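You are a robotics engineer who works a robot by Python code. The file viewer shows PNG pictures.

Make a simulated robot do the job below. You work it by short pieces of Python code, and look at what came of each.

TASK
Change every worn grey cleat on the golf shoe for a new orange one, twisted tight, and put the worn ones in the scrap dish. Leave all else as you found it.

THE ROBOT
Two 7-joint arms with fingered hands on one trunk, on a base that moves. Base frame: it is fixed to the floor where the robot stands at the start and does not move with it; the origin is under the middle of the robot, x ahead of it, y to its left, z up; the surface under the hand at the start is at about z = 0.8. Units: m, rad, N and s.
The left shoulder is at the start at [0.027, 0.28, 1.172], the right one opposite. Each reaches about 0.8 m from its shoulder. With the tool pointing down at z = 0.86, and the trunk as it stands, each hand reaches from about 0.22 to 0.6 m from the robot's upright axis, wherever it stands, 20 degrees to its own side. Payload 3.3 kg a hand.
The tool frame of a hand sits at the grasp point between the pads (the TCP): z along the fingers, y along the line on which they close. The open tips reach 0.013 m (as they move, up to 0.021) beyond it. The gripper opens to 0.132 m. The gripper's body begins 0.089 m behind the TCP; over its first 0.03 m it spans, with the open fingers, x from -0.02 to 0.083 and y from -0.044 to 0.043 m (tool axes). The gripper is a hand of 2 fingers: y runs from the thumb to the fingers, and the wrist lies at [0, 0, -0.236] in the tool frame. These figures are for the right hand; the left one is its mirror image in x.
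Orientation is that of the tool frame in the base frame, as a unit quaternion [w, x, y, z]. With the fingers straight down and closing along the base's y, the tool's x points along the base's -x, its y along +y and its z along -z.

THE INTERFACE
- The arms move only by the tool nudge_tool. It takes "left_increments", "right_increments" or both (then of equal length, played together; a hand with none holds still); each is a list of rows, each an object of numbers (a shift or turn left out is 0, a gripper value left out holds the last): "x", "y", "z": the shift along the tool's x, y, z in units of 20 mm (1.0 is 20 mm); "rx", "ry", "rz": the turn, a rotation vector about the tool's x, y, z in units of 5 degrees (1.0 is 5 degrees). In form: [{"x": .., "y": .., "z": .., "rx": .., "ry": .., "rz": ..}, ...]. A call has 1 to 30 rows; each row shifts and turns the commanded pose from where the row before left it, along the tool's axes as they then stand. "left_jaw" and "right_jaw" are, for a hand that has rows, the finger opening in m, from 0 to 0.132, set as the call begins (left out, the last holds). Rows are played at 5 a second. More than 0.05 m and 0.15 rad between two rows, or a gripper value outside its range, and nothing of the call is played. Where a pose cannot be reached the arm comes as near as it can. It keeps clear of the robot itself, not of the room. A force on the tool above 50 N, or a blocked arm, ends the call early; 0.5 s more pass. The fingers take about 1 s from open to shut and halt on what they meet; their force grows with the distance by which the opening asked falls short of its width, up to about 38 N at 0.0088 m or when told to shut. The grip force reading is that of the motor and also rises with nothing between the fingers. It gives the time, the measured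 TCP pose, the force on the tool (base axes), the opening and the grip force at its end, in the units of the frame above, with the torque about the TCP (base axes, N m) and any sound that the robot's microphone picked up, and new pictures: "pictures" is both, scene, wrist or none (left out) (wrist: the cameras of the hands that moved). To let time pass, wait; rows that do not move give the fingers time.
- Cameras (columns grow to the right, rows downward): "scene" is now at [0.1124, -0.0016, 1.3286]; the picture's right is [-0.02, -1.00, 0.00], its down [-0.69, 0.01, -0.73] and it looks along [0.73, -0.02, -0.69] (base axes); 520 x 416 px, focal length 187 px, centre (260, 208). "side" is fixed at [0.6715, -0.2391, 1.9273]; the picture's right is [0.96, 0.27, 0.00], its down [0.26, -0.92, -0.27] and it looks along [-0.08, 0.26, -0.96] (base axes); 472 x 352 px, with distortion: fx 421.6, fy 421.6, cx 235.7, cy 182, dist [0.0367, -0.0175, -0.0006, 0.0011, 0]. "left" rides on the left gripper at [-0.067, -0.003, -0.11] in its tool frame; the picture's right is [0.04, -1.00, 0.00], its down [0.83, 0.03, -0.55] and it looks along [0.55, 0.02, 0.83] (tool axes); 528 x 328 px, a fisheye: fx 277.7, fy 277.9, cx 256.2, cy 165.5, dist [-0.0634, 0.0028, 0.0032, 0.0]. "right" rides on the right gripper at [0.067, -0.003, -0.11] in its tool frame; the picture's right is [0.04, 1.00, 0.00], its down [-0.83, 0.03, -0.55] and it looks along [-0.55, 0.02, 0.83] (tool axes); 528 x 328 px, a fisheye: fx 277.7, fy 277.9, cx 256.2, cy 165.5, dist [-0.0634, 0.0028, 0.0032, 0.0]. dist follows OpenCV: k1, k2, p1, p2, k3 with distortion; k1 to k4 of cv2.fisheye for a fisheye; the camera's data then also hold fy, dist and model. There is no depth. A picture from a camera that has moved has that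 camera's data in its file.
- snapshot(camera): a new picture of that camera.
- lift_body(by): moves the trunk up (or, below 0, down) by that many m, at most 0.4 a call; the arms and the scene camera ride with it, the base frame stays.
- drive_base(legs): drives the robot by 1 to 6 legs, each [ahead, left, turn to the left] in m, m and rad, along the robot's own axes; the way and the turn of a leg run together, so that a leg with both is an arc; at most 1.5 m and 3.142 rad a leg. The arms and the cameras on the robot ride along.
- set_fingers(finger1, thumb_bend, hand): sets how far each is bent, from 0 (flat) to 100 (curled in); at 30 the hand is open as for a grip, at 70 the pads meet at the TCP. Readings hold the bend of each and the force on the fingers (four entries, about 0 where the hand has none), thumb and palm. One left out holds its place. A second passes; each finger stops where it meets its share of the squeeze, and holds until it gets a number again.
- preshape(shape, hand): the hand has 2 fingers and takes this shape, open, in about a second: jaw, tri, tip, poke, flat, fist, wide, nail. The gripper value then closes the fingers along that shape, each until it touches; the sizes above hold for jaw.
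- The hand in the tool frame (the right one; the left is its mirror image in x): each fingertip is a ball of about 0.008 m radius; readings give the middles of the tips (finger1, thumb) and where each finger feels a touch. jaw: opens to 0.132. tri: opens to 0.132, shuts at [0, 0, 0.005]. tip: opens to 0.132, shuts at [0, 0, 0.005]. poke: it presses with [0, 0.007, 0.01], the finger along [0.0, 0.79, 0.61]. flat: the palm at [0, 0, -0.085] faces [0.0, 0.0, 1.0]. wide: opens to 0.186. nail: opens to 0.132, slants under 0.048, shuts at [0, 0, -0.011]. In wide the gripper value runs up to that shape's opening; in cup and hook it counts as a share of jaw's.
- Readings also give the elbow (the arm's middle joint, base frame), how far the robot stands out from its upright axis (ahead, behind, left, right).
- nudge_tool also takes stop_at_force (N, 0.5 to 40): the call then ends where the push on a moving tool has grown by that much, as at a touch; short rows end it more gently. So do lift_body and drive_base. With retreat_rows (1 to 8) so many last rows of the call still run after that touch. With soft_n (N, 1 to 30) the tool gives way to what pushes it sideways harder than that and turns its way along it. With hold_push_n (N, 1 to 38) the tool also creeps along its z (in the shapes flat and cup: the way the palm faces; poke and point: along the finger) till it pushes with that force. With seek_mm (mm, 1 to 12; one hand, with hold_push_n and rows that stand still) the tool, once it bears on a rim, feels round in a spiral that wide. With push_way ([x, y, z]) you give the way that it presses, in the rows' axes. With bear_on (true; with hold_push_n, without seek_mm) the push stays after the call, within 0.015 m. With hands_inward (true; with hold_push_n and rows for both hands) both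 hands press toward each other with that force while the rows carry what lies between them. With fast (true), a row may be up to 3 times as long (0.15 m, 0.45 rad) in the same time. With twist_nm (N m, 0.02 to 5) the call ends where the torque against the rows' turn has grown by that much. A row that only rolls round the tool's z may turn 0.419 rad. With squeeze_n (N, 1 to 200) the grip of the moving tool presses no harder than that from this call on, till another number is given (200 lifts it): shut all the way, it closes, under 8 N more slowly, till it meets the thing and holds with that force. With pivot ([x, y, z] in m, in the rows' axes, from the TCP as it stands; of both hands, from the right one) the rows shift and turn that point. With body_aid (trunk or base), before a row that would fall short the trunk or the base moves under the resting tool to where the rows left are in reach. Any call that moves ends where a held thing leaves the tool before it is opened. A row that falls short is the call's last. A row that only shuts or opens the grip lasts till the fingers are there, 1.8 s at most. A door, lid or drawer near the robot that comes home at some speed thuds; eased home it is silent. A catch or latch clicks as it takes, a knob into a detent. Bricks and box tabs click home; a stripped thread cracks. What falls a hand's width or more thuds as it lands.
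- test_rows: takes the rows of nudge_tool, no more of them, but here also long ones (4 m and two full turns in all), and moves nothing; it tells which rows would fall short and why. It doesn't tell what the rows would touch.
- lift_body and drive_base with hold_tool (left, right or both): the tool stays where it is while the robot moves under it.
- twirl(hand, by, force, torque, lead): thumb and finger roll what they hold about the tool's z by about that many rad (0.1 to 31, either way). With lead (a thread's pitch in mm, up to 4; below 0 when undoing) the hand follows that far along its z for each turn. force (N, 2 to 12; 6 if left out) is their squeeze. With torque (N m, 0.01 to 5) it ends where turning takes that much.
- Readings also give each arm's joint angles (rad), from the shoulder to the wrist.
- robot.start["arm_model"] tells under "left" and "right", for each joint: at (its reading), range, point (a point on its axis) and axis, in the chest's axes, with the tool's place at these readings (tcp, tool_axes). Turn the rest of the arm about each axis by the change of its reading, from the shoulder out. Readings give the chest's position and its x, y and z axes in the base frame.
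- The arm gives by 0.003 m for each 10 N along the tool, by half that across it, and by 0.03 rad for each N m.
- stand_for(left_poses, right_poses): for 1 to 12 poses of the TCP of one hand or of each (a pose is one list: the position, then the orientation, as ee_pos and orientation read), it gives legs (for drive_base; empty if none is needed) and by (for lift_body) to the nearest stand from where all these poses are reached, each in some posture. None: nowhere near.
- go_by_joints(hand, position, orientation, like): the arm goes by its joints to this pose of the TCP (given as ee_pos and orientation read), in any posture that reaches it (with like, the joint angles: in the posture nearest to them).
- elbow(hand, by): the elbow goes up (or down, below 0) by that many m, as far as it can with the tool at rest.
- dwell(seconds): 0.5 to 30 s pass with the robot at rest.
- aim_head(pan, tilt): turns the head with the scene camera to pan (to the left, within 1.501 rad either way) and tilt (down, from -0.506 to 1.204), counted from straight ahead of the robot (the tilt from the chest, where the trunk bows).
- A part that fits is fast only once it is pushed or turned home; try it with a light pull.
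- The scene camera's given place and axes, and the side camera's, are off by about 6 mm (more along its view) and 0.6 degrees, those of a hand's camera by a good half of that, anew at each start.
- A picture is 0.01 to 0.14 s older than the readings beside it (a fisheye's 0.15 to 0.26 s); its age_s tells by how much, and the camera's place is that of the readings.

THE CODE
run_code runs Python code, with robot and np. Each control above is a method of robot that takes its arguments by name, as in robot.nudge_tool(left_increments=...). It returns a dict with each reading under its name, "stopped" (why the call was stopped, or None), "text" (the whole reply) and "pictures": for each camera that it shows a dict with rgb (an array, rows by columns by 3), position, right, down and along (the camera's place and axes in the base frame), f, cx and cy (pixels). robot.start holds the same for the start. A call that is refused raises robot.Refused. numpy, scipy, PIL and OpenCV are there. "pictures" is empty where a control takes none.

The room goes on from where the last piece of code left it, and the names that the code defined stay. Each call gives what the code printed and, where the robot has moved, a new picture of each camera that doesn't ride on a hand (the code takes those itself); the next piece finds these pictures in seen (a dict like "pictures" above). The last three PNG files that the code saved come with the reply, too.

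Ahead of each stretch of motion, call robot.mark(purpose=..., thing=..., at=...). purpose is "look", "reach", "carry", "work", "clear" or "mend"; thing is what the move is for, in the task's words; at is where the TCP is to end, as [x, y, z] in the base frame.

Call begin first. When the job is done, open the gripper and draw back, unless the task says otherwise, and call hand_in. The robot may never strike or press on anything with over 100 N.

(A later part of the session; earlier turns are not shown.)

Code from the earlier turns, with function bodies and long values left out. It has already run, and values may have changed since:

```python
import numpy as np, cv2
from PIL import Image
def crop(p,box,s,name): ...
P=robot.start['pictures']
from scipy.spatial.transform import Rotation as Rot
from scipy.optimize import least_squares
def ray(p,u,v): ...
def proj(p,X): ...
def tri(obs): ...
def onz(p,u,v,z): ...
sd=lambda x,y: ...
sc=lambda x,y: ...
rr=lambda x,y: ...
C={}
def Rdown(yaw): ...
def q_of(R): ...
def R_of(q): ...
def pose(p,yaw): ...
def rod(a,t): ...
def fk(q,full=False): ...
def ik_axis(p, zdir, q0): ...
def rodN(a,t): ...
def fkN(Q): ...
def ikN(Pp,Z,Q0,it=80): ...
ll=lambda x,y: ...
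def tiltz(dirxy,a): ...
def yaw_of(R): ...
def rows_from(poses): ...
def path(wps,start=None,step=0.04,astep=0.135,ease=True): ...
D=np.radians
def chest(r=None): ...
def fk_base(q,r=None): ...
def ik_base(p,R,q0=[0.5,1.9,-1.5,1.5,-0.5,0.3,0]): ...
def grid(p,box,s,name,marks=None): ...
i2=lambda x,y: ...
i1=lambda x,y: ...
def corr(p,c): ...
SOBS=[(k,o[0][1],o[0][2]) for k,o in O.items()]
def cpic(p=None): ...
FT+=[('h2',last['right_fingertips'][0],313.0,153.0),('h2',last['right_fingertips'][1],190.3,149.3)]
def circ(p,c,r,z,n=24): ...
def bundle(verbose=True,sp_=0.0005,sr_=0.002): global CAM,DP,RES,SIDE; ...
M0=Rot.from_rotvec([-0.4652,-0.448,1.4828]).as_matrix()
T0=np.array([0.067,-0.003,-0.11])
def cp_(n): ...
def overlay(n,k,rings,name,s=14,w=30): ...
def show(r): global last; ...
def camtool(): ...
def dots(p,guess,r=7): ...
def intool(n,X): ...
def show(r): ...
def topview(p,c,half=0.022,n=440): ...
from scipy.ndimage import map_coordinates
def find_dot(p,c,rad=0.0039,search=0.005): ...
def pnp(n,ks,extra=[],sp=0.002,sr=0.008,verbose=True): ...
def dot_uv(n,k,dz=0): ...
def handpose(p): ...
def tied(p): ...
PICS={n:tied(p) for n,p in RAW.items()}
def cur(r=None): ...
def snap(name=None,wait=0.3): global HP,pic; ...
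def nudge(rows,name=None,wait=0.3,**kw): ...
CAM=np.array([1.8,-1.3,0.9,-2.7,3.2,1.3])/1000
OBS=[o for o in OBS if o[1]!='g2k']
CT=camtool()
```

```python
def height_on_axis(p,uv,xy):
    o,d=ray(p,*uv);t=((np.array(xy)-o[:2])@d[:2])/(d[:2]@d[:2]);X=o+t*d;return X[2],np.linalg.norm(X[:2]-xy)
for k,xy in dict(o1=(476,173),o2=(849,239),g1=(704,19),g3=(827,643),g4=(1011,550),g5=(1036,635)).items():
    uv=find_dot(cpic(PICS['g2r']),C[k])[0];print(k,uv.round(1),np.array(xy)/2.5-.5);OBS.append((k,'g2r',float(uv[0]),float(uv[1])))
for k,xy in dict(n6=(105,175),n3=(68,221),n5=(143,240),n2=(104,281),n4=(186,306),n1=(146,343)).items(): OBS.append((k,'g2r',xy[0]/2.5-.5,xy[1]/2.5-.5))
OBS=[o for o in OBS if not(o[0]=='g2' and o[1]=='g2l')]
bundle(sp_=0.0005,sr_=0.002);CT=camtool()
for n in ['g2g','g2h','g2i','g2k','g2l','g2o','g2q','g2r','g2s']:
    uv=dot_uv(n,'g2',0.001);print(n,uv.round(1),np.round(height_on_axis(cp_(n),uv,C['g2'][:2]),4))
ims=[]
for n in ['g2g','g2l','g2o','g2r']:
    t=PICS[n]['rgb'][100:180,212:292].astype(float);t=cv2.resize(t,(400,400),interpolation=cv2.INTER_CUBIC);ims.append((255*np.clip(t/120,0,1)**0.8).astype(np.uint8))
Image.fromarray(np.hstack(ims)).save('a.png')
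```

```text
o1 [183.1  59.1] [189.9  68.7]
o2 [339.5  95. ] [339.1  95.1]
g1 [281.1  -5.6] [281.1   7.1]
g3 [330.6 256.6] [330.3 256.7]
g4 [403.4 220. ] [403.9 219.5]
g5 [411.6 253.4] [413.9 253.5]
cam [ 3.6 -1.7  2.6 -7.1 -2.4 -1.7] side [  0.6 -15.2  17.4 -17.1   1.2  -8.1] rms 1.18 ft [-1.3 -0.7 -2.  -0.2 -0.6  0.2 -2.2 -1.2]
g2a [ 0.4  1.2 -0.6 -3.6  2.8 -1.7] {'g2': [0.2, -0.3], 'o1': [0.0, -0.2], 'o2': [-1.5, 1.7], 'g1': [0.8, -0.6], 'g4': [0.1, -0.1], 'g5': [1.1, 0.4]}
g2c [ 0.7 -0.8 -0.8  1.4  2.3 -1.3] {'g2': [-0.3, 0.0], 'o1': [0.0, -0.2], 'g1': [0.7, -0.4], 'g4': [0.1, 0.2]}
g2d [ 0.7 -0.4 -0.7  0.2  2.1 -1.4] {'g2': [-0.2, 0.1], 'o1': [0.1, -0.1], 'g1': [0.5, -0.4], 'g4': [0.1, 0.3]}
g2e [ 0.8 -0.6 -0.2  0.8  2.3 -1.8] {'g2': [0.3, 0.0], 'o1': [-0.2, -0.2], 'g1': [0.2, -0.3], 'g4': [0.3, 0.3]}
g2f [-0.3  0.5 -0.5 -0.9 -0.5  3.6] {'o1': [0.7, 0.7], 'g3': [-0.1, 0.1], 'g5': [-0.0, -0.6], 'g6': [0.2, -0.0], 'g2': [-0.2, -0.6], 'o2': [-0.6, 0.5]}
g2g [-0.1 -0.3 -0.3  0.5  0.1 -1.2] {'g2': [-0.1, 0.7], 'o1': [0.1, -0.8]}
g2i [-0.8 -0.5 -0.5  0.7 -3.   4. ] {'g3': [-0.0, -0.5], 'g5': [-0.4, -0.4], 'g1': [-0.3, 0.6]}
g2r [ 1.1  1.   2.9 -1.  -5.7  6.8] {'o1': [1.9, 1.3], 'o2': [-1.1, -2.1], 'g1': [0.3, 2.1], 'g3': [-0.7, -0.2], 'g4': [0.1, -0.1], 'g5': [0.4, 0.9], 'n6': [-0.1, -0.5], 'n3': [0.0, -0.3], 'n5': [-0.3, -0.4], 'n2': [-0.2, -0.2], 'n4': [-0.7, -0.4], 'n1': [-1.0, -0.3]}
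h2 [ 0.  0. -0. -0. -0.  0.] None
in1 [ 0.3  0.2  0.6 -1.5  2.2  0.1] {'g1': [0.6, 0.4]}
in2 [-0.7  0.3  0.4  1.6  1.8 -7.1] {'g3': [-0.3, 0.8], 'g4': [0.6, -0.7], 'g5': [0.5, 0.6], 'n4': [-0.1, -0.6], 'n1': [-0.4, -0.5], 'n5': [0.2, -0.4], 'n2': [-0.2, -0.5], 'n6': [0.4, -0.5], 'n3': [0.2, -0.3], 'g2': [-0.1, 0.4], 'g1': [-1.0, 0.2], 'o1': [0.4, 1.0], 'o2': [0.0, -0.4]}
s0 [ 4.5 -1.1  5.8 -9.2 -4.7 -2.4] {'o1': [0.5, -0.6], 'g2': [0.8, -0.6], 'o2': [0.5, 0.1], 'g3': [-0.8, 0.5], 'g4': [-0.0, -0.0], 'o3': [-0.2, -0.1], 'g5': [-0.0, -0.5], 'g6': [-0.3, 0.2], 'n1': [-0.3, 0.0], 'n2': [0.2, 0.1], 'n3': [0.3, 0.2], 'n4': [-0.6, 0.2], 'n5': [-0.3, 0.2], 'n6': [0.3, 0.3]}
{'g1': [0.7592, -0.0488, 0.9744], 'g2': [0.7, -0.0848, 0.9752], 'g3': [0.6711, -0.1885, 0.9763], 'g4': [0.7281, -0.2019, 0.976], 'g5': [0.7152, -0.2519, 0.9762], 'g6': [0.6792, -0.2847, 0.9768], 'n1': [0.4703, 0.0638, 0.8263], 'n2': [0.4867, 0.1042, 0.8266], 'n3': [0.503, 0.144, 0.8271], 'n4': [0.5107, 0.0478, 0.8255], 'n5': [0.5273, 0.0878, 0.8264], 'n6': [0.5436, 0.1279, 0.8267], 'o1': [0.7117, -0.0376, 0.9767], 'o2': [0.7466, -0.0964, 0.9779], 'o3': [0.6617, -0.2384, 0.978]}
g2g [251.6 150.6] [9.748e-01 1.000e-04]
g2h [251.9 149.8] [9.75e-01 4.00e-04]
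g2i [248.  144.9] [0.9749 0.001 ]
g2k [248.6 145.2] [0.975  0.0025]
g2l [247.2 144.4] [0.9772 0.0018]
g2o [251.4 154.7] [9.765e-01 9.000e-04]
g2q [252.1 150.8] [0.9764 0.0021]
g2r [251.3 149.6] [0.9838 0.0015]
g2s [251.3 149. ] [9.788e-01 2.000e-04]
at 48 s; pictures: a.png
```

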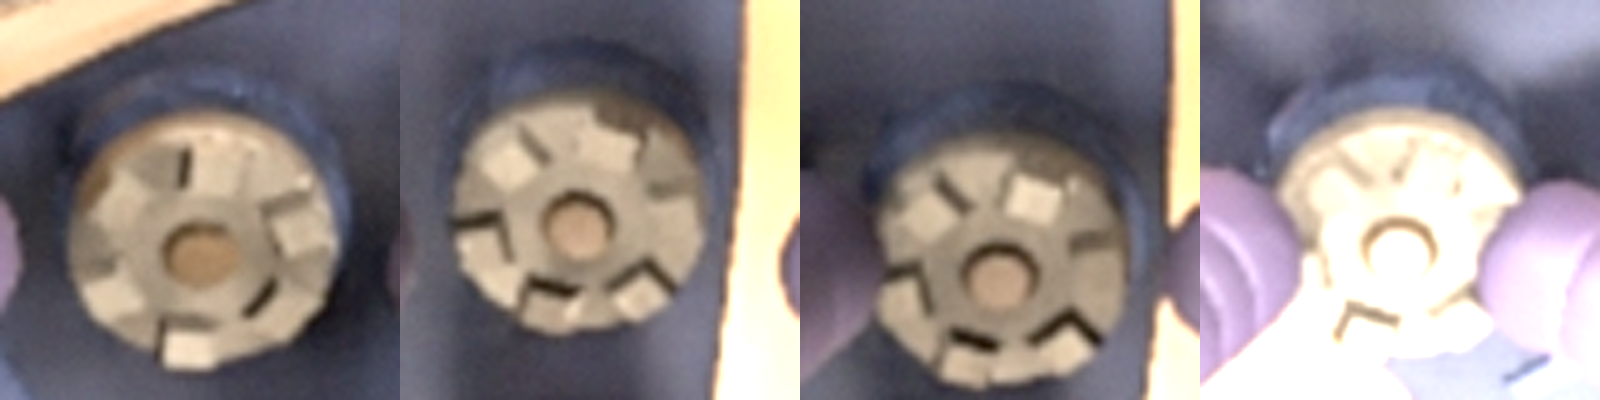

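```python
OBS=[o for o in OBS if not(o[1]=='g2r' and o[0] in('o1','g1','g5'))]+[('o1','g2r',189.9,68.7),('g1','g2r',281.1,7.1),('g5','g2r',413.9,253.5)]
for k,xy in dict(n4=(1048,368),n1=(1104,380),n5=(1018,436),n2=(1074,443),n3=(1043,500),o2=(386,368),o1=(626,542)).items(): OBS.append((k,'g2k',xy[0]/2.5-.5,xy[1]/2.5-.5))
bundle(sp_=0.0005,sr_=0.002);CT=camtool()
for n in ['g2g','g2h','g2i','g2k','g2l','g2o','g2q','g2r','g2s']:
    uv=dot_uv(n,'g2',0.001);print(n,uv.round(1),np.round(height_on_axis(cp_(n),uv,C['g2'][:2]),4))
```

```text
cam [  2.9  -2.4   1.9 -11.6  -3.9   4.7] side [-1.1 -7.   7.2 -6.9  0.9 -7.8] rms 1.06 ft [-0.3 -0.8 -0.6  0.2  0.4  0.2 -0.8 -0.8]
g2a [ 0.4  1.4  0.3 -3.8  3.4 -3.6] {'g2': [-0.2, -0.2], 'o1': [-0.6, 0.2], 'o2': [0.4, 0.5], 'g1': [0.1, -0.0], 'g4': [-0.2, -0.1], 'g5': [1.4, 0.5]}
g2c [ 0.4 -0.5 -0.1  1.1  2.1 -1.7] {'g2': [-0.1, -0.1], 'o1': [-0.2, -0.0], 'g1': [0.4, -0.2], 'g4': [0.5, 0.0]}
g2d [ 0.4 -0.1 -0.  -0.1  1.9 -1.7] {'g2': [-0.1, 0.0], 'o1': [-0.2, 0.1], 'g1': [0.2, -0.2], 'g4': [0.6, 0.2]}
g2e [ 0.6 -0.3  0.5  0.5  2.1 -2.1] {'g2': [0.4, -0.1], 'o1': [-0.4, -0.0], 'g1': [-0.2, -0.2], 'g4': [0.7, 0.1]}
g2f [-0.   0.3 -0.5 -0.5 -0.5  1.4] {'o1': [0.0, 0.9], 'g3': [-0.5, -0.1], 'g5': [-0.2, -0.3], 'g6': [0.0, 0.1], 'g2': [-0.5, -0.6], 'o2': [0.9, 0.1]}
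g2g [-0.2 -0.3 -0.1  0.4 -0.2 -1.2] {'g2': [0.1, 0.6], 'o1': [-0.1, -0.8]}
g2i [-0.4 -0.7 -0.9  1.  -2.5  2.4] {'g3': [-0.2, -0.7], 'g5': [-0.6, 0.1], 'g1': [0.1, 0.3]}
g2k [-0.4 -0.   1.1 -6.6 -8.9 11.3] {'n4': [0.2, 0.3], 'n1': [-0.4, 0.8], 'n5': [-0.4, 0.3], 'n2': [-0.9, 0.9], 'n3': [-1.2, 0.8], 'o2': [0.7, -1.2], 'o1': [-0.2, 0.1]}
g2r [-0.2  0.5  0.6 -0.2 -3.2  6.5] {'o2': [0.4, 0.3], 'g3': [0.1, -0.3], 'g4': [-0.1, 0.5], 'n6': [0.2, -0.3], 'n3': [0.3, 0.3], 'n5': [0.1, -0.1], 'n2': [0.3, 0.4], 'n4': [0.0, -0.3], 'n1': [-0.3, -0.1], 'o1': [-0.5, -0.7], 'g1': [0.5, 0.4], 'g5': [-1.7, 0.1]}
h2 [-0.  0.  0. -0. -0.  0.] None
in1 [ 0.2 -0.3  0.   0.5  0.4  1. ] {'g1': [0.1, -0.2]}
in2 [ -0.3   0.4  -0.7   5.1   5.5 -10.6] {'g3': [-0.1, 0.7], 'g4': [0.2, -1.0], 'g5': [-0.4, 0.6], 'n4': [0.1, -0.6], 'n1': [-0.3, -0.7], 'n5': [0.5, -0.5], 'n2': [-0.0, -0.8], 'n6': [0.6, -0.5], 'n3': [0.4, -0.7], 'g2': [-0.1, 0.5], 'g1': [-0.0, -0.1], 'o1': [-0.1, 0.8], 'o2': [0.3, 0.3]}
s0 [  1.6  -1.7  -0.2  -0.2   4.1 -11.4] {'o1': [-0.5, 0.0], 'g2': [0.6, -0.1], 'o2': [0.5, 0.2], 'g3': [-0.1, 0.6], 'g4': [0.0, -0.1], 'o3': [-0.1, -0.0], 'g5': [-0.0, -0.5], 'g6': [0.0, -0.1], 'n1': [-0.2, -0.1], 'n2': [0.2, -0.1], 'n3': [0.1, -0.1], 'n4': [-0.4, 0.1], 'n5': [-0.2, 0.0], 'n6': [0.2, 0.2]}
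{'g1': [0.756, -0.0495, 0.9776], 'g2': [0.699, -0.0851, 0.976], 'g3': [0.6696, -0.1891, 0.9764], 'g4': [0.727, -0.2032, 0.9762], 'g5': [0.7144, -0.254, 0.9761], 'g6': [0.6778, -0.2868, 0.9764], 'n1': [0.465, 0.0682, 0.8208], 'n2': [0.4814, 0.1095, 0.821], 'n3': [0.498, 0.1504, 0.8213], 'n4': [0.5066, 0.0519, 0.8202], 'n5': [0.5233, 0.0928, 0.8212], 'n6': [0.5401, 0.1341, 0.8212], 'o1': [0.7105, -0.0385, 0.9779], 'o2': [0.7466, -0.0963, 0.9776], 'o3': [0.6599, -0.2403, 0.9785]}
g2g [251.5 150.6] [9.757e-01 1.000e-04]
g2h [251.8 149.8] [9.758e-01 4.000e-04]
g2i [248. 145.] [9.76e-01 9.00e-04]
g2k [248.6 145.2] [9.779e-01 8.000e-04]
g2l [247.2 144.4] [0.9781 0.    ]
g2o [251.4 154.9] [0.9775 0.001 ]
g2q [252.1 150.6] [9.77e-01 2.00e-04]
g2r [251.4 149.6] [0.9804 0.    ]
g2s [251.2 148.7] [9.766e-01 3.000e-04]
at 48 s; pictures: none, as the robot has not moved
```

```python
def corr_t(p,d):
    """hand pose correction d (tool frame, about the TCP), then the mount correction"""
    t,R=p['tcp'];t2=t+R.apply(d[:3]);R2=R*Rot.from_rotvec(d[3:]);q=dict(p);q['tcp']=(t2,R2)
    q['position']=t2+R2.apply(T0);q['right'],q['down'],q['along']=(R2.as_matrix()@M0).T;return q
SP=np.array([.001,.001,.0006,.003,.003,.015])
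def cp_(n,c=None,d=None): return corr(corr_t(PICS[n],DP.get(n,np.zeros(6)) if d is None else d),CAM if c is None else c)
def bundle(verbose=True):
    global CAM,SIDE,RES,CT
    from scipy.sparse import lil_matrix
    keys=sorted({o[0] for o in OBS});pn=sorted({o[1] for o in OBS})
    def unpack(x): return x[:6],x[6:12],{k:x[12+3*i:15+3*i] for i,k in enumerate(keys)},{k:x[12+3*len(keys)+6*i:18+3*len(keys)+6*i] for i,k in enumerate(pn)}
    def res(x):
        global RES
        c,s,X,dp=unpack(x);r=[c[:3]/0.003,c[3:]/0.006,s[:3]/0.008,s[3:]/0.012];RES={}
        sp=corr(P['side'],s)
        for n in pn:
            r.append(dp[n]/(SP*([3,3,3,1,1,1] if n=='s0' else 1)))
            oo=[o for o in OBS if o[1]==n]
            e=(proj(cp_(n,c,dp[n]),np.array([X[o[0]] for o in oo]))-np.array([o[2:4] for o in oo]));RES[n]=e;r.append((e/0.4).ravel())
        oo=[o for o in SOBS if o[0] in X]
        r.append(((proj(sp,np.array([X[o[0]] for o in oo]))-np.array([o[1:3] for o in oo]))/0.4).ravel())
        for n,f,u,v in FT:
            p,R=PICS[n]['tcp'];r.append((proj(corr(PICS[n],c),p+R.apply(f))[0]-[u,v])/1.2)
        return np.concatenate(r)
    x0=np.r_[CAM,np.zeros(6),np.concatenate([C[k] for k in keys]),np.zeros(6*len(pn))]
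    s=least_squares(res,x0,x_scale=0.001,max_nfev=12,loss='soft_l1',f_scale=2)
    CAM,SIDE,X,dp=unpack(s.x);C.update(X);DP.update(dp);res(s.x);CT=camtool()
    if verbose:
        print('cam',(CAM*1000).round(1),'side',(SIDE*1000).round(1),'rms',np.sqrt(np.mean(s.fun**2)).round(2),'ft',s.fun[-2*len(FT):].round(1))
        for n in pn: print(n,(DP[n]*1000).round(1),np.abs(RES[n]).max().round(1))
        print({k:C[k].round(4).tolist() for k in keys})
DP={}
bundle()
for n in ['g2g','g2i','g2k','g2r']:
    uv=find_dot(cp_(n),C['g2']+[0,0,.002])[0];print(n,uv.round(1),np.round(height_on_axis(cp_(n),uv,C['g2'][:2]),4))
```

```text
cam [  2.7  -2.7   1.1 -14.2  -3.8   5.5] side [ 0.2 -2.1  3.9 -2.  -0.1 -3.7] rms 0.86 ft [-0.4 -1.  -0.1  0.4  0.5  0.2 -0.4 -0.8]
g2a [-2.2  0.9 -0.7  0.1 -1.4 -4.7] 0.9
g2c [ 0.2  0.8  0.4 -0.3  0.5 -2.3] 0.4
g2d [-0.3  0.8  0.1  0.1  0.  -2.4] 0.4
g2e [-0.4  1.   0.9  0.4 -0.2 -2.8] 0.4
g2f [ 0.  -0.3 -0.9 -1.2  0.6  3.1] 0.9
g2g [ 0.1 -0.3 -0.   0.5 -0.3 -1.4] 0.6
g2i [ 1.7 -1.1 -0.7 -0.7 -0.7  3.9] 0.4
g2k [-1.  -1.4  1.4 -1.9 -8.4 19.6] 1.0
g2r [-1.1 -0.1  0.1 -0.5  1.1  9.4] 1.9
in1 [-0.   0.4  0.1 -0.4 -0.2  0.2] 0.1
in2 [  1.    0.   -0.8   0.6   5.  -13.6] 1.2
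s0 [ 3.1  2.6  0.7  2.9  0.4 -7.5] 0.6
{'g1': [0.7564, -0.0498, 0.9776], 'g2': [0.6991, -0.0856, 0.9758], 'g3': [0.6691, -0.1901, 0.9765], 'g4': [0.727, -0.2042, 0.9764], 'g5': [0.7139, -0.2551, 0.9763], 'g6': [0.677, -0.2883, 0.9763], 'n1': [0.4647, 0.0688, 0.8209], 'n2': [0.4813, 0.1104, 0.8211], 'n3': [0.4981, 0.1512, 0.8215], 'n4': [0.5063, 0.0525, 0.8202], 'n5': [0.5232, 0.0934, 0.8212], 'n6': [0.5402, 0.1346, 0.8215], 'o1': [0.7107, -0.0386, 0.9779], 'o2': [0.7467, -0.0968, 0.9776], 'o3': [0.6594, -0.2414, 0.978]}
g2g [251.7 150.4] [0.9753 0.    ]
g2i [248.1 144.8] [9.75e-01 9.00e-04]
g2k [248.5 145.6] [9.775e-01 7.000e-04]
g2r [251.3 149.6] [9.807e-01 2.000e-04]
at 48 s; pictures: none, as the robot has not moved
```

```python
robot.mark(purpose='work',thing='worn grey cleat: wind the wrist back and unscrew on',at=[0.699,-0.0855,0.985])
nudge([{},dict(z=-0.075)]+[dict(rz=4.75)]*8,name='g2t',right_jaw=0.034)
def pnp(n,ks,extra=[],verbose=True):
    DP[n]=np.zeros(6)
    for it in range(2):
        p=cp_(n);ob=[]
        for k in ks:
            u=proj(p,C[k])[0]
            if 8<u[0]<520 and 6<u[1]<322:
                uv,s=find_dot(p,C[k],search=0.005 if it==0 else 0.002)
                if s>0.1: ob.append((k,uv))
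        ob+=extra
        if not ob: return
        X=np.array([C[k] for k,_ in ob]);uv=np.array([u for _,u in ob])
        f=lambda d:np.r_[((proj(cp_(n,None,d),X)-uv)/0.4).ravel(),d/SP]
        s=least_squares(f,DP[n],loss='cauchy',f_scale=2,x_scale=0.001);DP[n]=s.x
    if verbose: print('pnp',(s.x*1000).round(1),{k:(s.fun[2*i:2*i+2]*0.4).round(1).tolist() for i,(k,_) in enumerate(ob)})
pnp('g2t',['o1','o2','g1','g3','g4','g5'])
uv=find_dot(cp_('g2t'),C['g2']+[0,0,.004])[0];h=height_on_axis(cp_('g2t'),uv,C['g2'][:2]);print(uv,h,intool('g2t',np.r_[C['g2'][:2],h[0]]).round(4))
crop(pic,(0,0,528,328),2.5,'b.png')
grid(pic,(170,90,340,220),6,'a.png',proj(CT,[[0,0,0.0053]]+last['right_fingertips']))
```

```text
t=50.7 stop=None p=[0.699, -0.083, 0.9871] yaw=30.6 zax=[-0.001 -0.004] F=[0.7, -0.3, -0.1] M=[-0.01, -0.02, 0.02] open=0.0352 grip=0.0 ff=[0.0, 0.1, 0.0, 0.0, 0.0, 0.1] q=[1.007, 2.044, -1.759, 1.817, -0.841, 0.079, 0.478]
   tips [[-0.0004, 0.0242, 0.0037], [-0.0001, -0.0256, 0.0041]] touch None meanF None
   hand [ 0.6987 -0.0835  0.9864] yaw 30.7 [-0.001 -0.007]
pnp [ 3.5  0.7 -0.1 -1.1  0.6 19.3] {'o1': [3.4, 0.5], 'o2': [-0.4, -0.2], 'g1': [2.6, -0.3]}
[250.68712221 147.42537509] (np.float64(0.9732369309824513), np.float64(0.0016675576759143979)) [-0.0029 -0.0025  0.0133]
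at 51 s; pictures: scene, side, b.png, a.png
```

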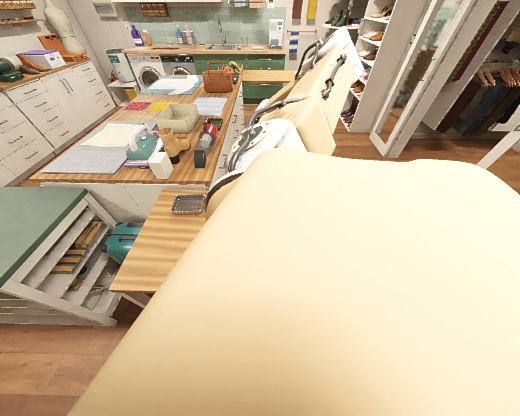

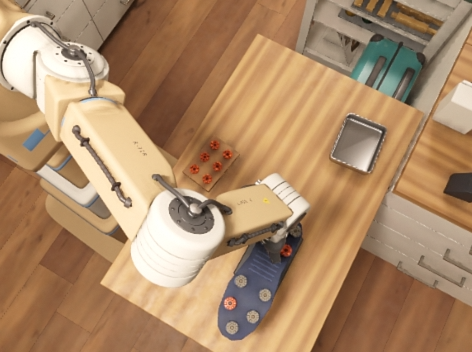

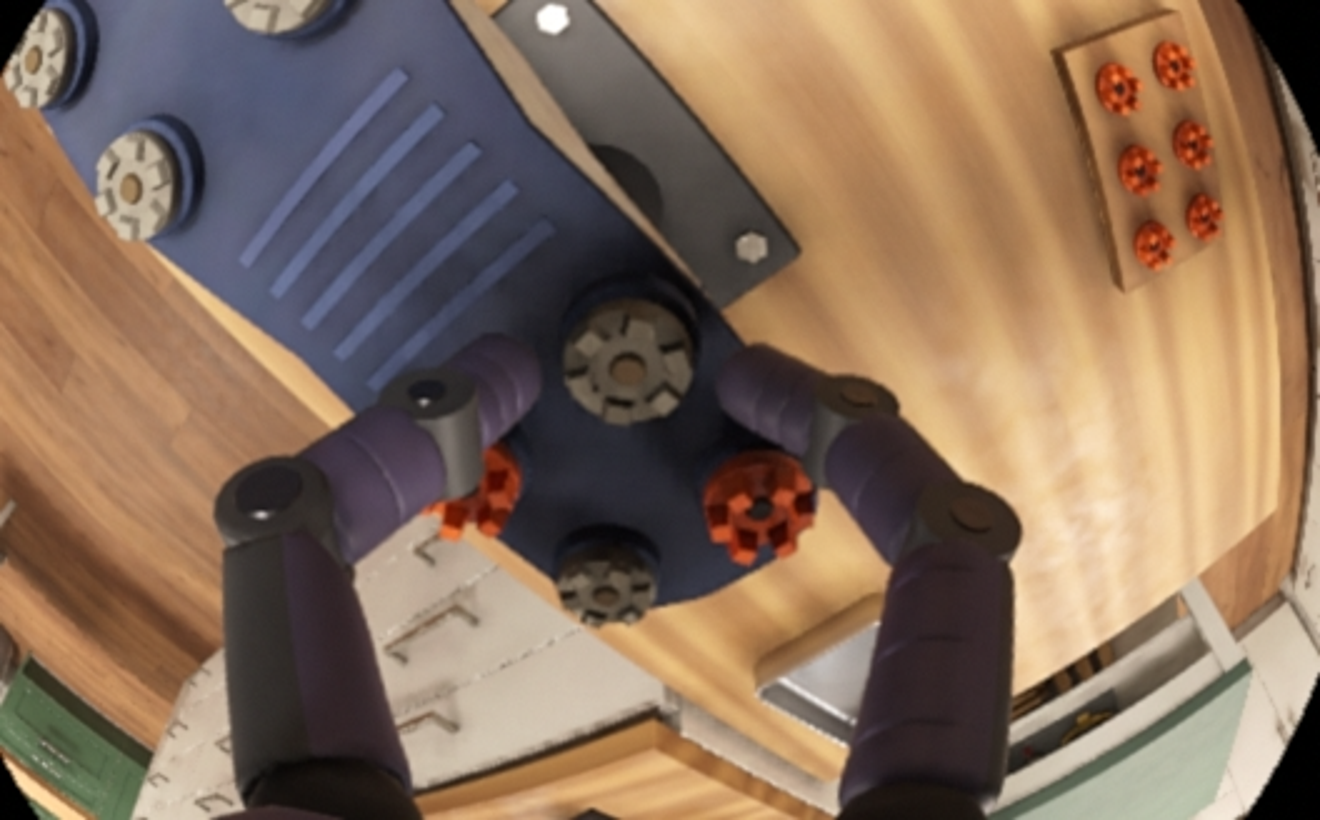

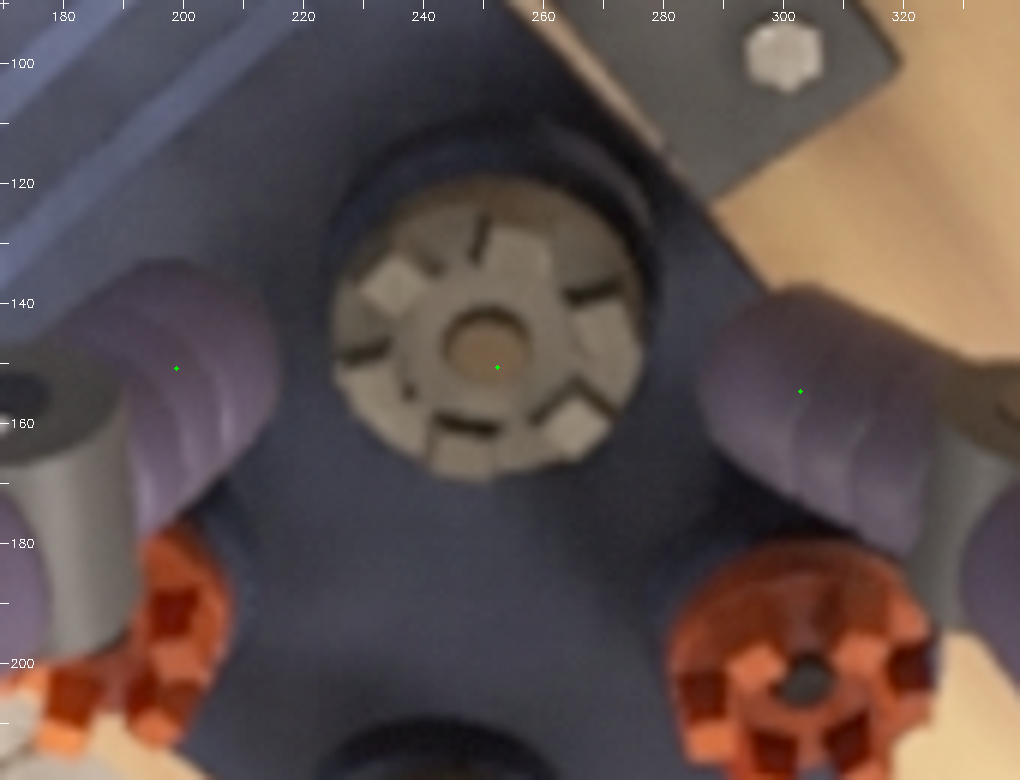

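```python
KIND={k:('g' if k[0]=='g' else 'o') for k in C}
def find_dot(p,c,kind='g',search=0.005,rad=0.0038):
    g=cv2.GaussianBlur(p['rgb'].astype(np.float32),(0,0),0.5)+4
    if kind=='g': ch=-(np.log(g[...,0])-np.log(g[...,2]));T=0.06
    else: ch=np.log(g[...,0])-0.6*np.log(g[...,2]);T=0.35
    st=0.0002;h=search+0.007;n=int(2*h/st)+1;xs=np.linspace(-h,h,n);X,Y=np.meshgrid(xs,xs)
    uv=proj(p,np.c_[c[0]+X.ravel(),c[1]+Y.ravel(),np.full(n*n,c[2])]).reshape(n,n,2).astype(np.float32)
    im=cv2.remap(ch.astype(np.float32),uv[...,0],uv[...,1],cv2.INTER_CUBIC,borderMode=cv2.BORDER_REPLICATE)
    a=np.linspace(0,2*np.pi,24,endpoint=False);k=int(search/st);m=n//2;idx=np.arange(m-k,m+k+1)
    I,J=np.meshgrid(idx,idx,indexing='ij')
    d=np.stack([map_coordinates(im,[I+(rad+0.0009)/st*np.sin(t),J+(rad+0.0009)/st*np.cos(t)],order=1)-map_coordinates(im,[I+(rad-0.0009)/st*np.sin(t),J+(rad-0.0009)/st*np.cos(t)],order=1) for t in a])
    sc_=0.7*np.tanh(d/T).mean(0)+0.3*np.tanh(d/T/3).mean(0)
    sc_=cv2.GaussianBlur(sc_,(0,0),1.5);i,j=np.unravel_index(sc_.argmax(),sc_.shape)
    X=np.array([c[0]+xs[idx[j]],c[1]+xs[idx[i]],c[2]]);return proj(p,X)[0],float(sc_.max())
def pnp(n,ks=None,skip=(),extra=[],verbose=True,thr=0.5,add=False):
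    DP[n]=np.zeros(6);ks=[k for k in (ks or C) if k not in skip and KIND.get(k)]
    for it in range(2):
        p=cp_(n);ob=[]
        for k in ks:
            u=proj(p,C[k])[0]
            if 6<u[0]<522 and 5<u[1]<323 and (C[k]-p['position'])@p['along']>0.03:
                uv,s=find_dot(p,C[k],KIND[k],search=0.006 if it==0 else 0.003)
                if s>thr: ob.append((k,uv,s))
        ob+=extra
        if not ob: print('pnp: nothing');return
        X=np.array([C[o[0]] for o in ob]);uv=np.array([o[1] for o in ob])
        f=lambda d:np.r_[((proj(cp_(n,None,d),X)-uv)/0.5).ravel(),d/SP]
        s=least_squares(f,DP[n],loss='cauchy',f_scale=2,x_scale=0.001);DP[n]=s.x
    e=s.fun[:-6].reshape(-1,2)*0.5
    if add:
        for o,ee in zip(ob,e):
            if np.abs(ee).max()<2.5: OBS.append((o[0],n,float(o[1][0]),float(o[1][1])))
    if verbose: print('pnp',(s.x*1000).round(1),{o[0]:(ee.round(1).tolist(),round(o[2],2)) for o,ee in zip(ob,e)})
for n in ['g2t','g2r','g2s','g2k','g2l','g2g']:
    pnp(n,skip=['g2'])
    uv,s=find_dot(cp_(n),C['g2']+[0,0,.003]);h=height_on_axis(cp_(n),uv,C['g2'][:2]);print('  ==',n,uv.round(1),round(s,2),np.round(h,4),intool(n,np.r_[C['g2'][:2],h[0]]).round(4))
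```

```text
pnp [  0.6  -0.2  -0.4   1.2   0.7 -68.7] {'o1': ([-0.1, 0.1], 0.6), 'g1': ([0.3, -0.1], 0.93), 'g4': ([-2.8, -0.1], 0.9)}
  == g2t [250.7 147.2] 0.96 [9.786e-01 8.000e-04] [ 0.0002 -0.0017  0.0083]
pnp [-0.7 -0.1 -0.1 -0.3  0.7 10.2] {'o1': ([-0.2, -0.2], 0.86), 'g1': ([-0.1, 2.3], 0.85), 'o2': ([0.5, -0.2], 0.86), 'g3': ([-0.1, -0.3], 0.93), 'g4': ([-0.3, 0.4], 0.94), 'g5': ([0.3, -0.1], 0.89)}
  == g2r [251.4 150. ] 0.68 [9.805e-01 1.000e-04] [-0.0001 -0.0004  0.0062]
pnp [ -1.3   0.9  -1.3   0.8  -0.6 -14.2] {'o1': ([-0.2, -0.4], 0.86), 'g1': ([-0.1, 0.3], 0.96), 'o2': ([1.3, 0.1], 0.88), 'g3': ([-0.2, -0.4], 0.92), 'g4': ([-0.2, 0.8], 0.94), 'g5': ([0.3, -0.1], 0.87), 'n3': ([-0.1, 0.4], 0.52)}
  == g2s [251.3 148.8] 0.65 [0.9798 0.    ] [-0.     -0.0006  0.007 ]
pnp [-0.2 -1.   0.2 -0.1  0.7 38.1] {'g1': ([-0.3, -0.7], 0.75), 'o2': ([0.1, 0.5], 0.78)}
  == g2k [248.5 145.3] 0.9 [9.769e-01 4.000e-04] [ 0.0002 -0.0016  0.01  ]
pnp [  0.1   0.4   0.3  -0.4   0.8 -13.1] {'g1': ([0.2, -0.4], 0.94), 'o2': ([-0.1, 0.2], 0.73)}
  == g2l [247.3 144.8] 0.89 [9.787e-01 4.000e-04] [ 0.0007 -0.0029  0.0096]
pnp [ -0.6  -0.3   0.4  -0.5   0.7 -28.1] {'o1': ([-0.1, 0.4], 0.83), 'o2': ([0.1, -0.3], 0.59), 'g3': ([-2.5, -0.7], 0.6), 'g6': ([0.6, 0.4], 0.74)}
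  == g2g [251.6 150.7] 0.96 [0.9763 0.    ] [-0.     -0.0004  0.0054]
at 51 s; pictures: none, as the robot has not moved
```

```python
nudge([dict(y=-0.04,z=0.18),{}],name='g2u')
nudge([{}]*4,name='g2v',right_jaw=0.0,squeeze_n=20)
if last['right_grip_force']>12:
    nudge([dict(rz=-3.5)]*10,name='g2w',hold_push_n=2,push_way=[0,0,-1])
crop(pic,(0,0,528,328),2.5,'b.png')
grid(pic,(170,90,340,220),6,'a.png',proj(CT,[[0,0,0.0053]]+last['right_fingertips']))
```

```text
t=51.3 stop=None p=[0.7005, -0.0847, 0.9819] yaw=31.0 zax=[ 0.    -0.008] F=[-1.1, 0.0, -0.2] M=[0.0, -0.02, 0.0] open=0.0352 grip=0.0 ff=[0.0, 0.0, 0.1, 0.0, 0.0, 0.0] q=[1.007, 2.035, -1.775, 1.803, -0.826, 0.082, 0.466]
   tips [[-0.0004, 0.0242, 0.0037], [-0.0001, -0.0256, 0.0041]] touch None meanF None
   hand [ 0.6997 -0.0851  0.9833] yaw 31.0 [-0.002 -0.007]
t=53.1 stop=None p=[0.7005, -0.0844, 0.9816] yaw=31.1 zax=[-0.001 -0.004] F=[0.4, 0.3, 0.3] M=[0.0, 0.0, 0.05] open=0.0226 grip=20.2 ff=[17.9, 0.0, 0.1, 0.1, 17.6, 0.0] q=[1.007, 2.035, -1.777, 1.805, -0.822, 0.082, 0.466]
   tips [[0.0005, 0.019, 0.0046], [-0.0002, -0.0174, 0.0037]] touch [[-0.0007, 0.0143, 0.0049], [0.0016, -0.0105, 0.0035]] meanF [0.05, 0.34, 0.07]
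   hand [ 0.6996 -0.0847  0.9831] yaw 31.0 [-0.002 -0.006]
t=55.6 stop=None p=[0.6993, -0.0841, 0.9894] yaw=-153.8 zax=[ 0.002 -0.001] F=[0.3, -0.5, -0.1] M=[0.0, 0.0, 0.05] open=0.0223 grip=19.9 ff=[17.8, 0.1, 0.0, 0.0, 17.9, 0.1] q=[0.407, 2.039, -1.546, 1.854, -0.431, 0.168, -2.431]
   tips [[0.0005, 0.019, 0.0046], [-0.0002, -0.0174, 0.0037]] touch [[0.0005, 0.0142, 0.0053], [0.001, -0.0107, 0.0038]] meanF None
   hand [ 0.7014 -0.0844  0.9888] yaw -153.8 [ 0.003 -0.002]
at 56 s; pictures: scene, side, b.png, a.png
```

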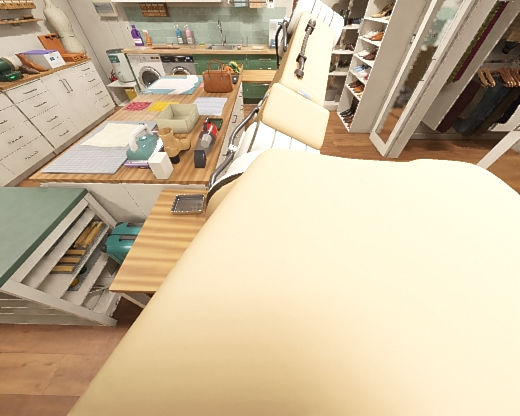

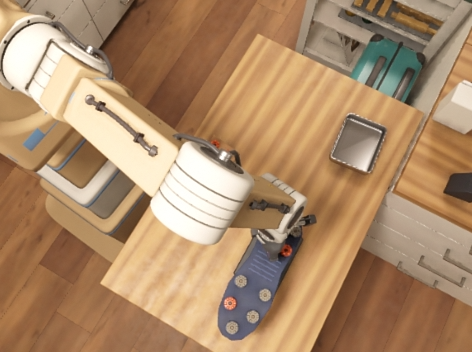

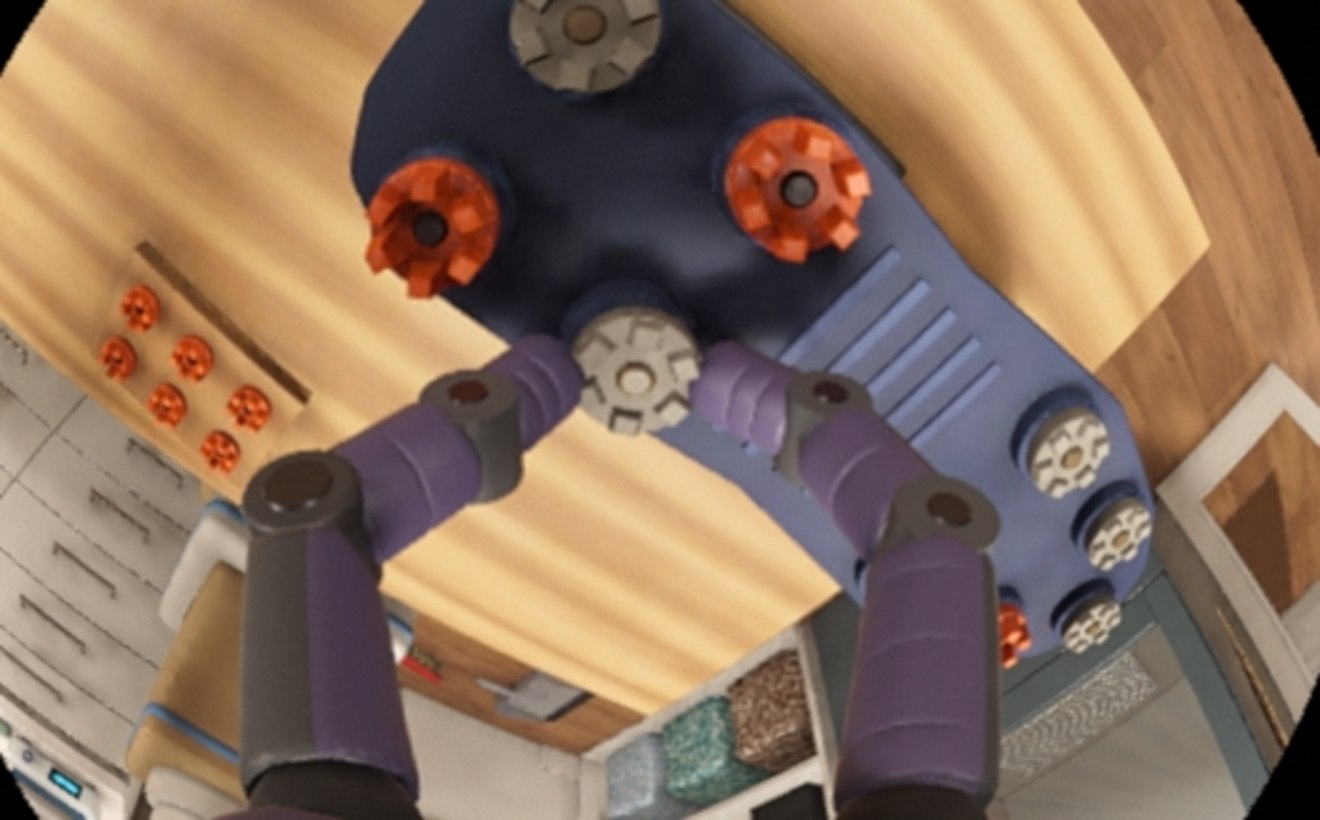

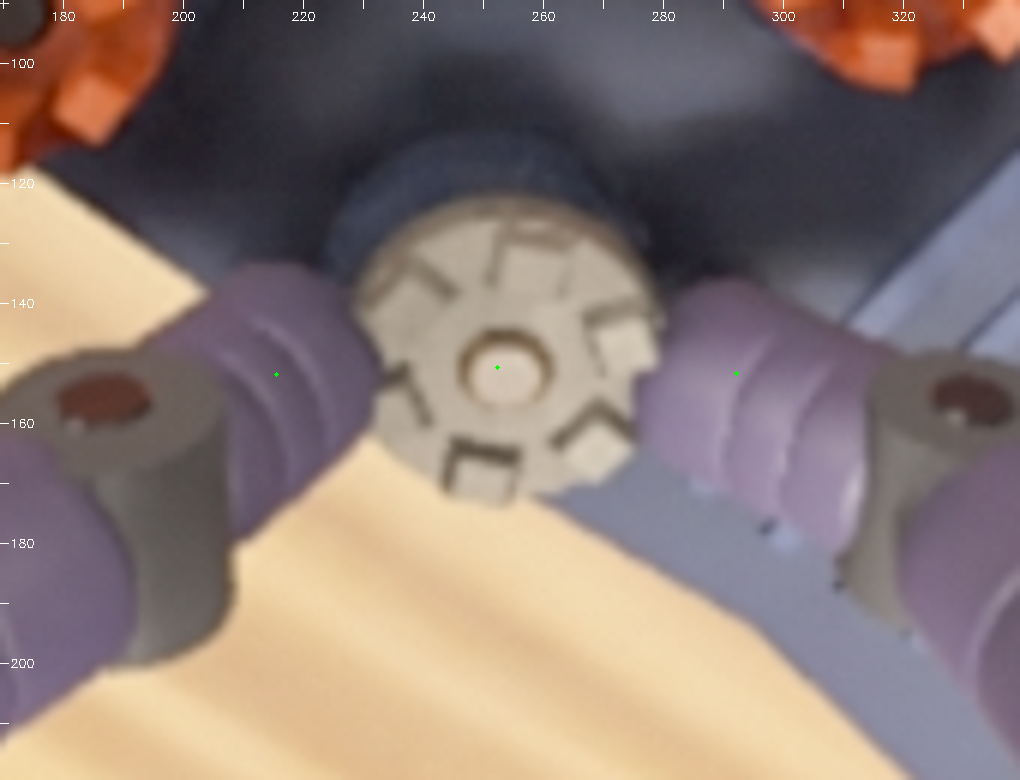

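```python
robot.mark(purpose='carry',thing='worn grey cleat to the scrap dish',at=[0.865,0.25,0.83])
nudge([dict(z=-0.2)]*7+[{}],name='g2x',stop_at_force=4)
crop(pic,(0,0,528,328),2.5,'b.png')
grid(pic,(170,70,340,200),6,'a.png')
```

```text
t=57.5 stop=None p=[0.6981, -0.0857, 1.0175] yaw=-154.1 zax=[ 0.002 -0.002] F=[-0.1, 0.4, 0.6] M=[-0.01, 0.02, -0.02] open=0.0223 grip=20.5 ff=[17.9, 0.1, 0.1, 0.0, 17.9, 0.1] q=[0.398, 2.122, -1.497, 1.902, -0.468, 0.208, -2.423]
   tips [[0.0005, 0.019, 0.0046], [-0.0002, -0.0174, 0.0037]] touch [[-0.0003, 0.0141, 0.0051], [0.0013, -0.0104, 0.0044]] meanF None
   hand [ 0.7011 -0.0855  1.0182] yaw -154.2 [ 0.003 -0.002]
at 58 s; pictures: scene, side, b.png, a.png
```

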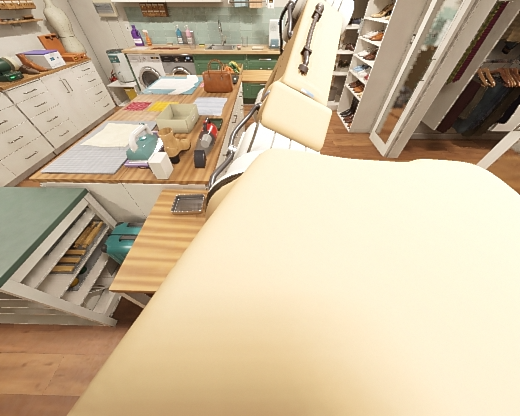

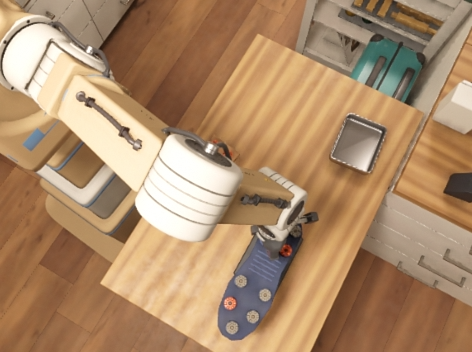

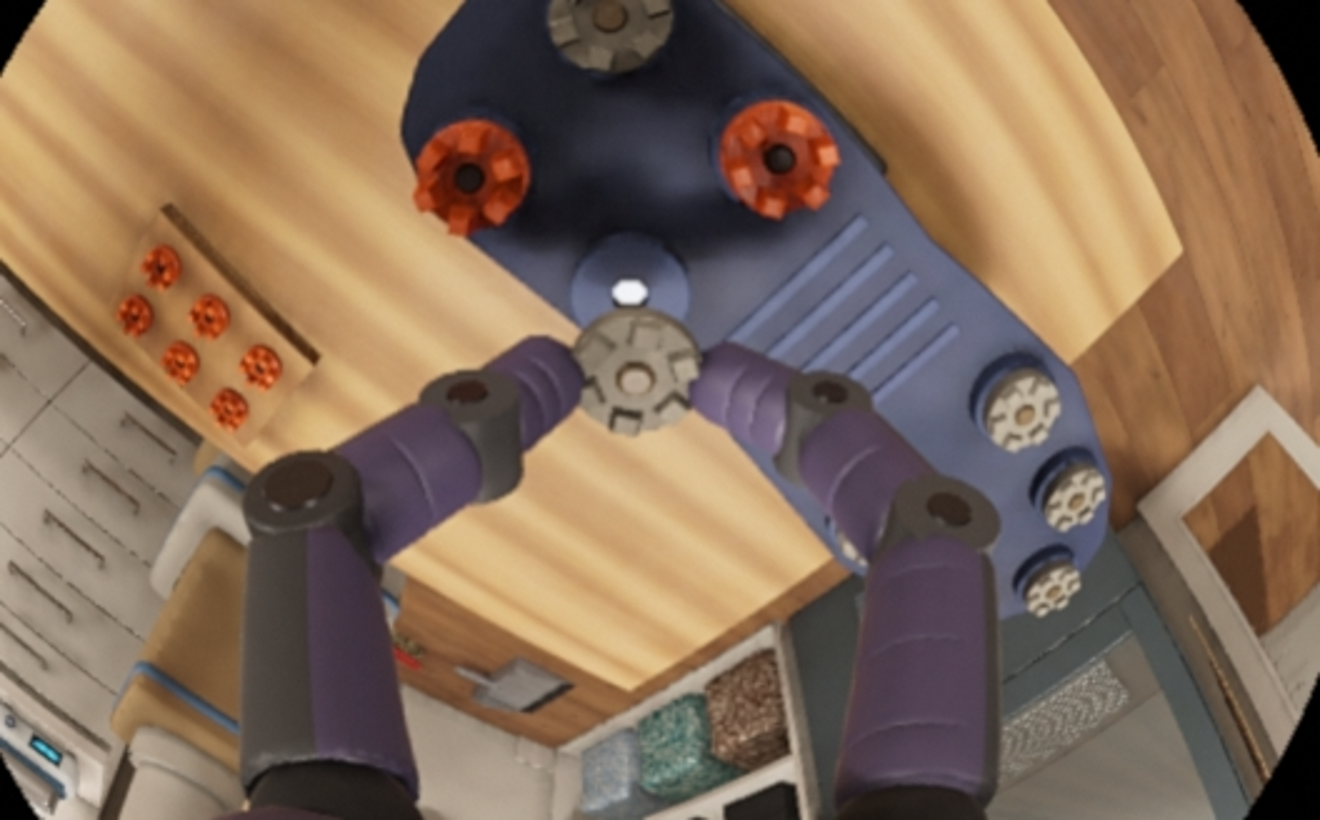

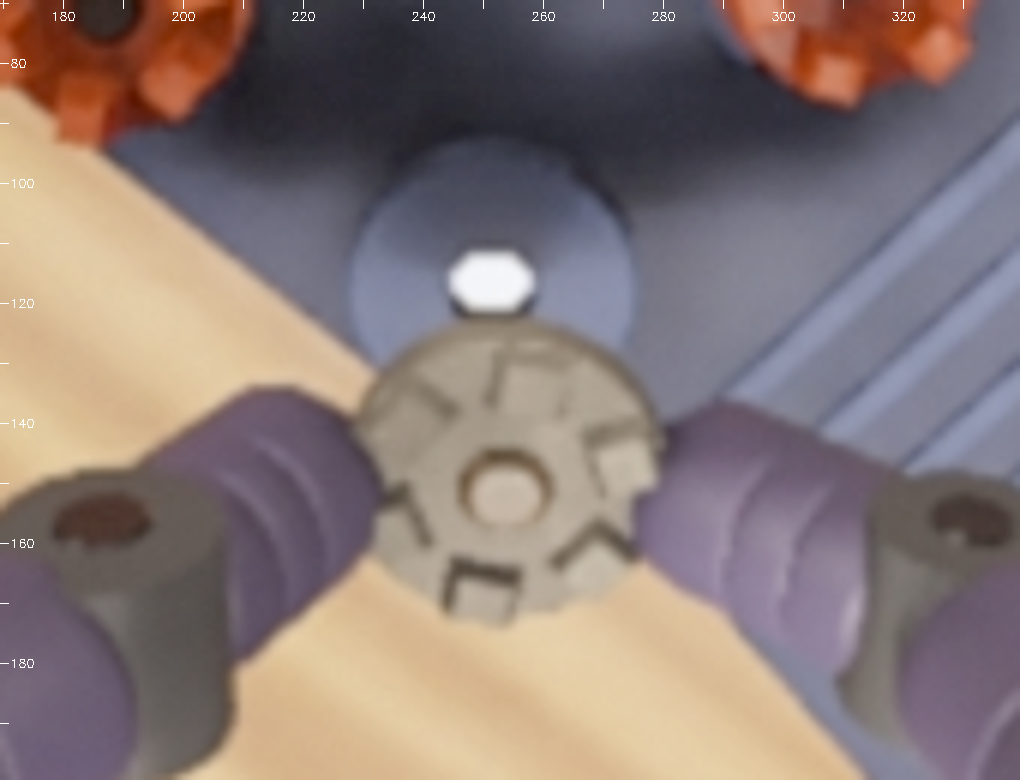

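```python
KIND['g2']=None
pnp('g2x',add=True);pnp('g2w',verbose=False)
print('socket',onz(cp_('g2x'),251.5,117.5,0.9665).round(4),height_on_axis(cp_('g2x'),(251.5,117.5),C['g2'][:2]),height_on_axis(cp_('g2x'),(251.6,118.3),C['g2'][:2]))
sp=corr(P['side'],SIDE)
sdc=lambda x,y:(sp,160+x/4-.5,100+y/4-.5)
f=lambda n,x,y:(cp_(n),x/2.5-.5,y/2.5-.5)
DC=[]
for o in [[sdc(683,229),f('in1',592,403)],[sdc(843,290),f('in1',450,488)],[sdc(904,111),f('in1',588,614)],[sdc(758,55),f('in1',720,552)]]:
    X,e=tri(o);DC.append(X);print(X.round(3),e)
DC=np.array(DC);dish_c=DC.mean(0);print(dish_c)
def Rtilt(yaw,tilt,dirang):
    ax=np.array([np.sin(dirang),-np.cos(dirang),0.]);return Rot.from_rotvec(ax*tilt)*Rdown(yaw)
print(Rtilt(0,D(30),0).as_matrix()[:,2])
for tilt in (25,32,40):
  for yw in (200,185):
    tgt=np.r_[dish_c[:2]+[0.0,0.015],0.826]
    rows=path([([0.74,0.03,1.015],Rtilt(D(yw),D(8),D(28))),([tgt[0]-0.025,tgt[1]-0.035,0.88],Rtilt(D(yw),D(tilt),D(28))),(tgt,Rtilt(D(yw),D(tilt),D(28)))])
    print(tilt,yw,len(rows),robot.test_rows(right_increments=rows)['text'])
```

```text
pnp [ -1.2  -0.    0.8  -1.8  -0.3 -23.9] {'o1': ([-0.0, -1.4], 0.79), 'g1': ([0.1, 0.4], 0.85), 'o2': ([-0.3, -0.0], 0.69), 'g4': ([0.1, 0.6], 0.94), 'g5': ([0.2, -0.1], 0.91), 'g6': ([-0.5, -0.4], 0.86), 'n3': ([0.6, 0.2], 0.5)}
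socket [ 0.6968 -0.0868  0.9665] (np.float64(0.972307048222827), np.float64(5.6221103892625984e-05)) (np.float64(0.9734725170572196), np.float64(0.0001286230139904193))
[0.812 0.196 0.845] [0.0008, 0.0008]
[0.928 0.188 0.828] [0.0021, 0.0021]
[0.942 0.323 0.836] [0.0042, 0.0042]
[0.838 0.338 0.833] [0.0044, 0.0044]
[0.88025786 0.26134248 0.83552377]
[ 0.5        0.        -0.8660254]
25 200 13 right hand would fall short: row 12, 13 (row 12: joint 3 at its end (1 is at the shoulder); short by 0.021 m and 0.0 rad; the last pose is in reach with the trunk moved by -0.2 m; with body_aid the robot looks for a place from which the rows are in reach)
right fingertips at the last pose, as now bent (base frame): [[0.887, 0.26, 0.818], [0.874, 0.294, 0.821]]
25 185 13 right hand would fall short: row 12, 13 (row 12: joint 3 at its end (1 is at the shoulder); short by 0.021 m and 0.0 rad; the last pose is in reach with the trunk moved by -0.2 m; with body_aid the robot looks for a place from which the rows are in reach)
right fingertips at the last pose, as now bent (base frame): [[0.883, 0.259, 0.817], [0.878, 0.294, 0.823]]
32 200 13 right hand would fall short: row 12, 13 (row 12: the arm is stretched; short by 0.012 m and 0.0 rad; the last pose is in reach with the trunk moved by -0.15 m; with body_aid the robot looks for a place from which the rows are in reach)
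right fingertips at the last pose, as now bent (base frame): [[0.888, 0.26, 0.819], [0.875, 0.294, 0.822]]
32 185 13 right hand would fall short: row 12, 13 (row 12: the arm is stretched; short by 0.012 m and 0.0 rad; the last pose is in reach with the trunk moved by -0.15 m; with body_aid the robot looks for a place from which the rows are in reach)
right fingertips at the last pose, as now bent (base frame): [[0.884, 0.26, 0.816], [0.878, 0.294, 0.824]]
40 200 13 right hand would fall short: row 13 (row 13: the arm is stretched; short by 0.013 m and 0.0 rad; the last pose is in reach with the trunk moved by -0.1 m; with body_aid the robot looks for a place from which the rows are in reach)
right fingertips at the last pose, as now bent (base frame): [[0.889, 0.261, 0.819], [0.875, 0.294, 0.823]]
40 185 13 right hand would fall short: row 13 (row 13: the arm is stretched; short by 0.013 m and 0.0 rad; the last pose is in reach with the trunk moved by -0.1 m; with body_aid the robot looks for a place from which the rows are in reach)
right fingertips at the last pose, as now bent (base frame): [[0.885, 0.26, 0.815], [0.878, 0.294, 0.825]]
at 58 s; pictures: scene, side
```

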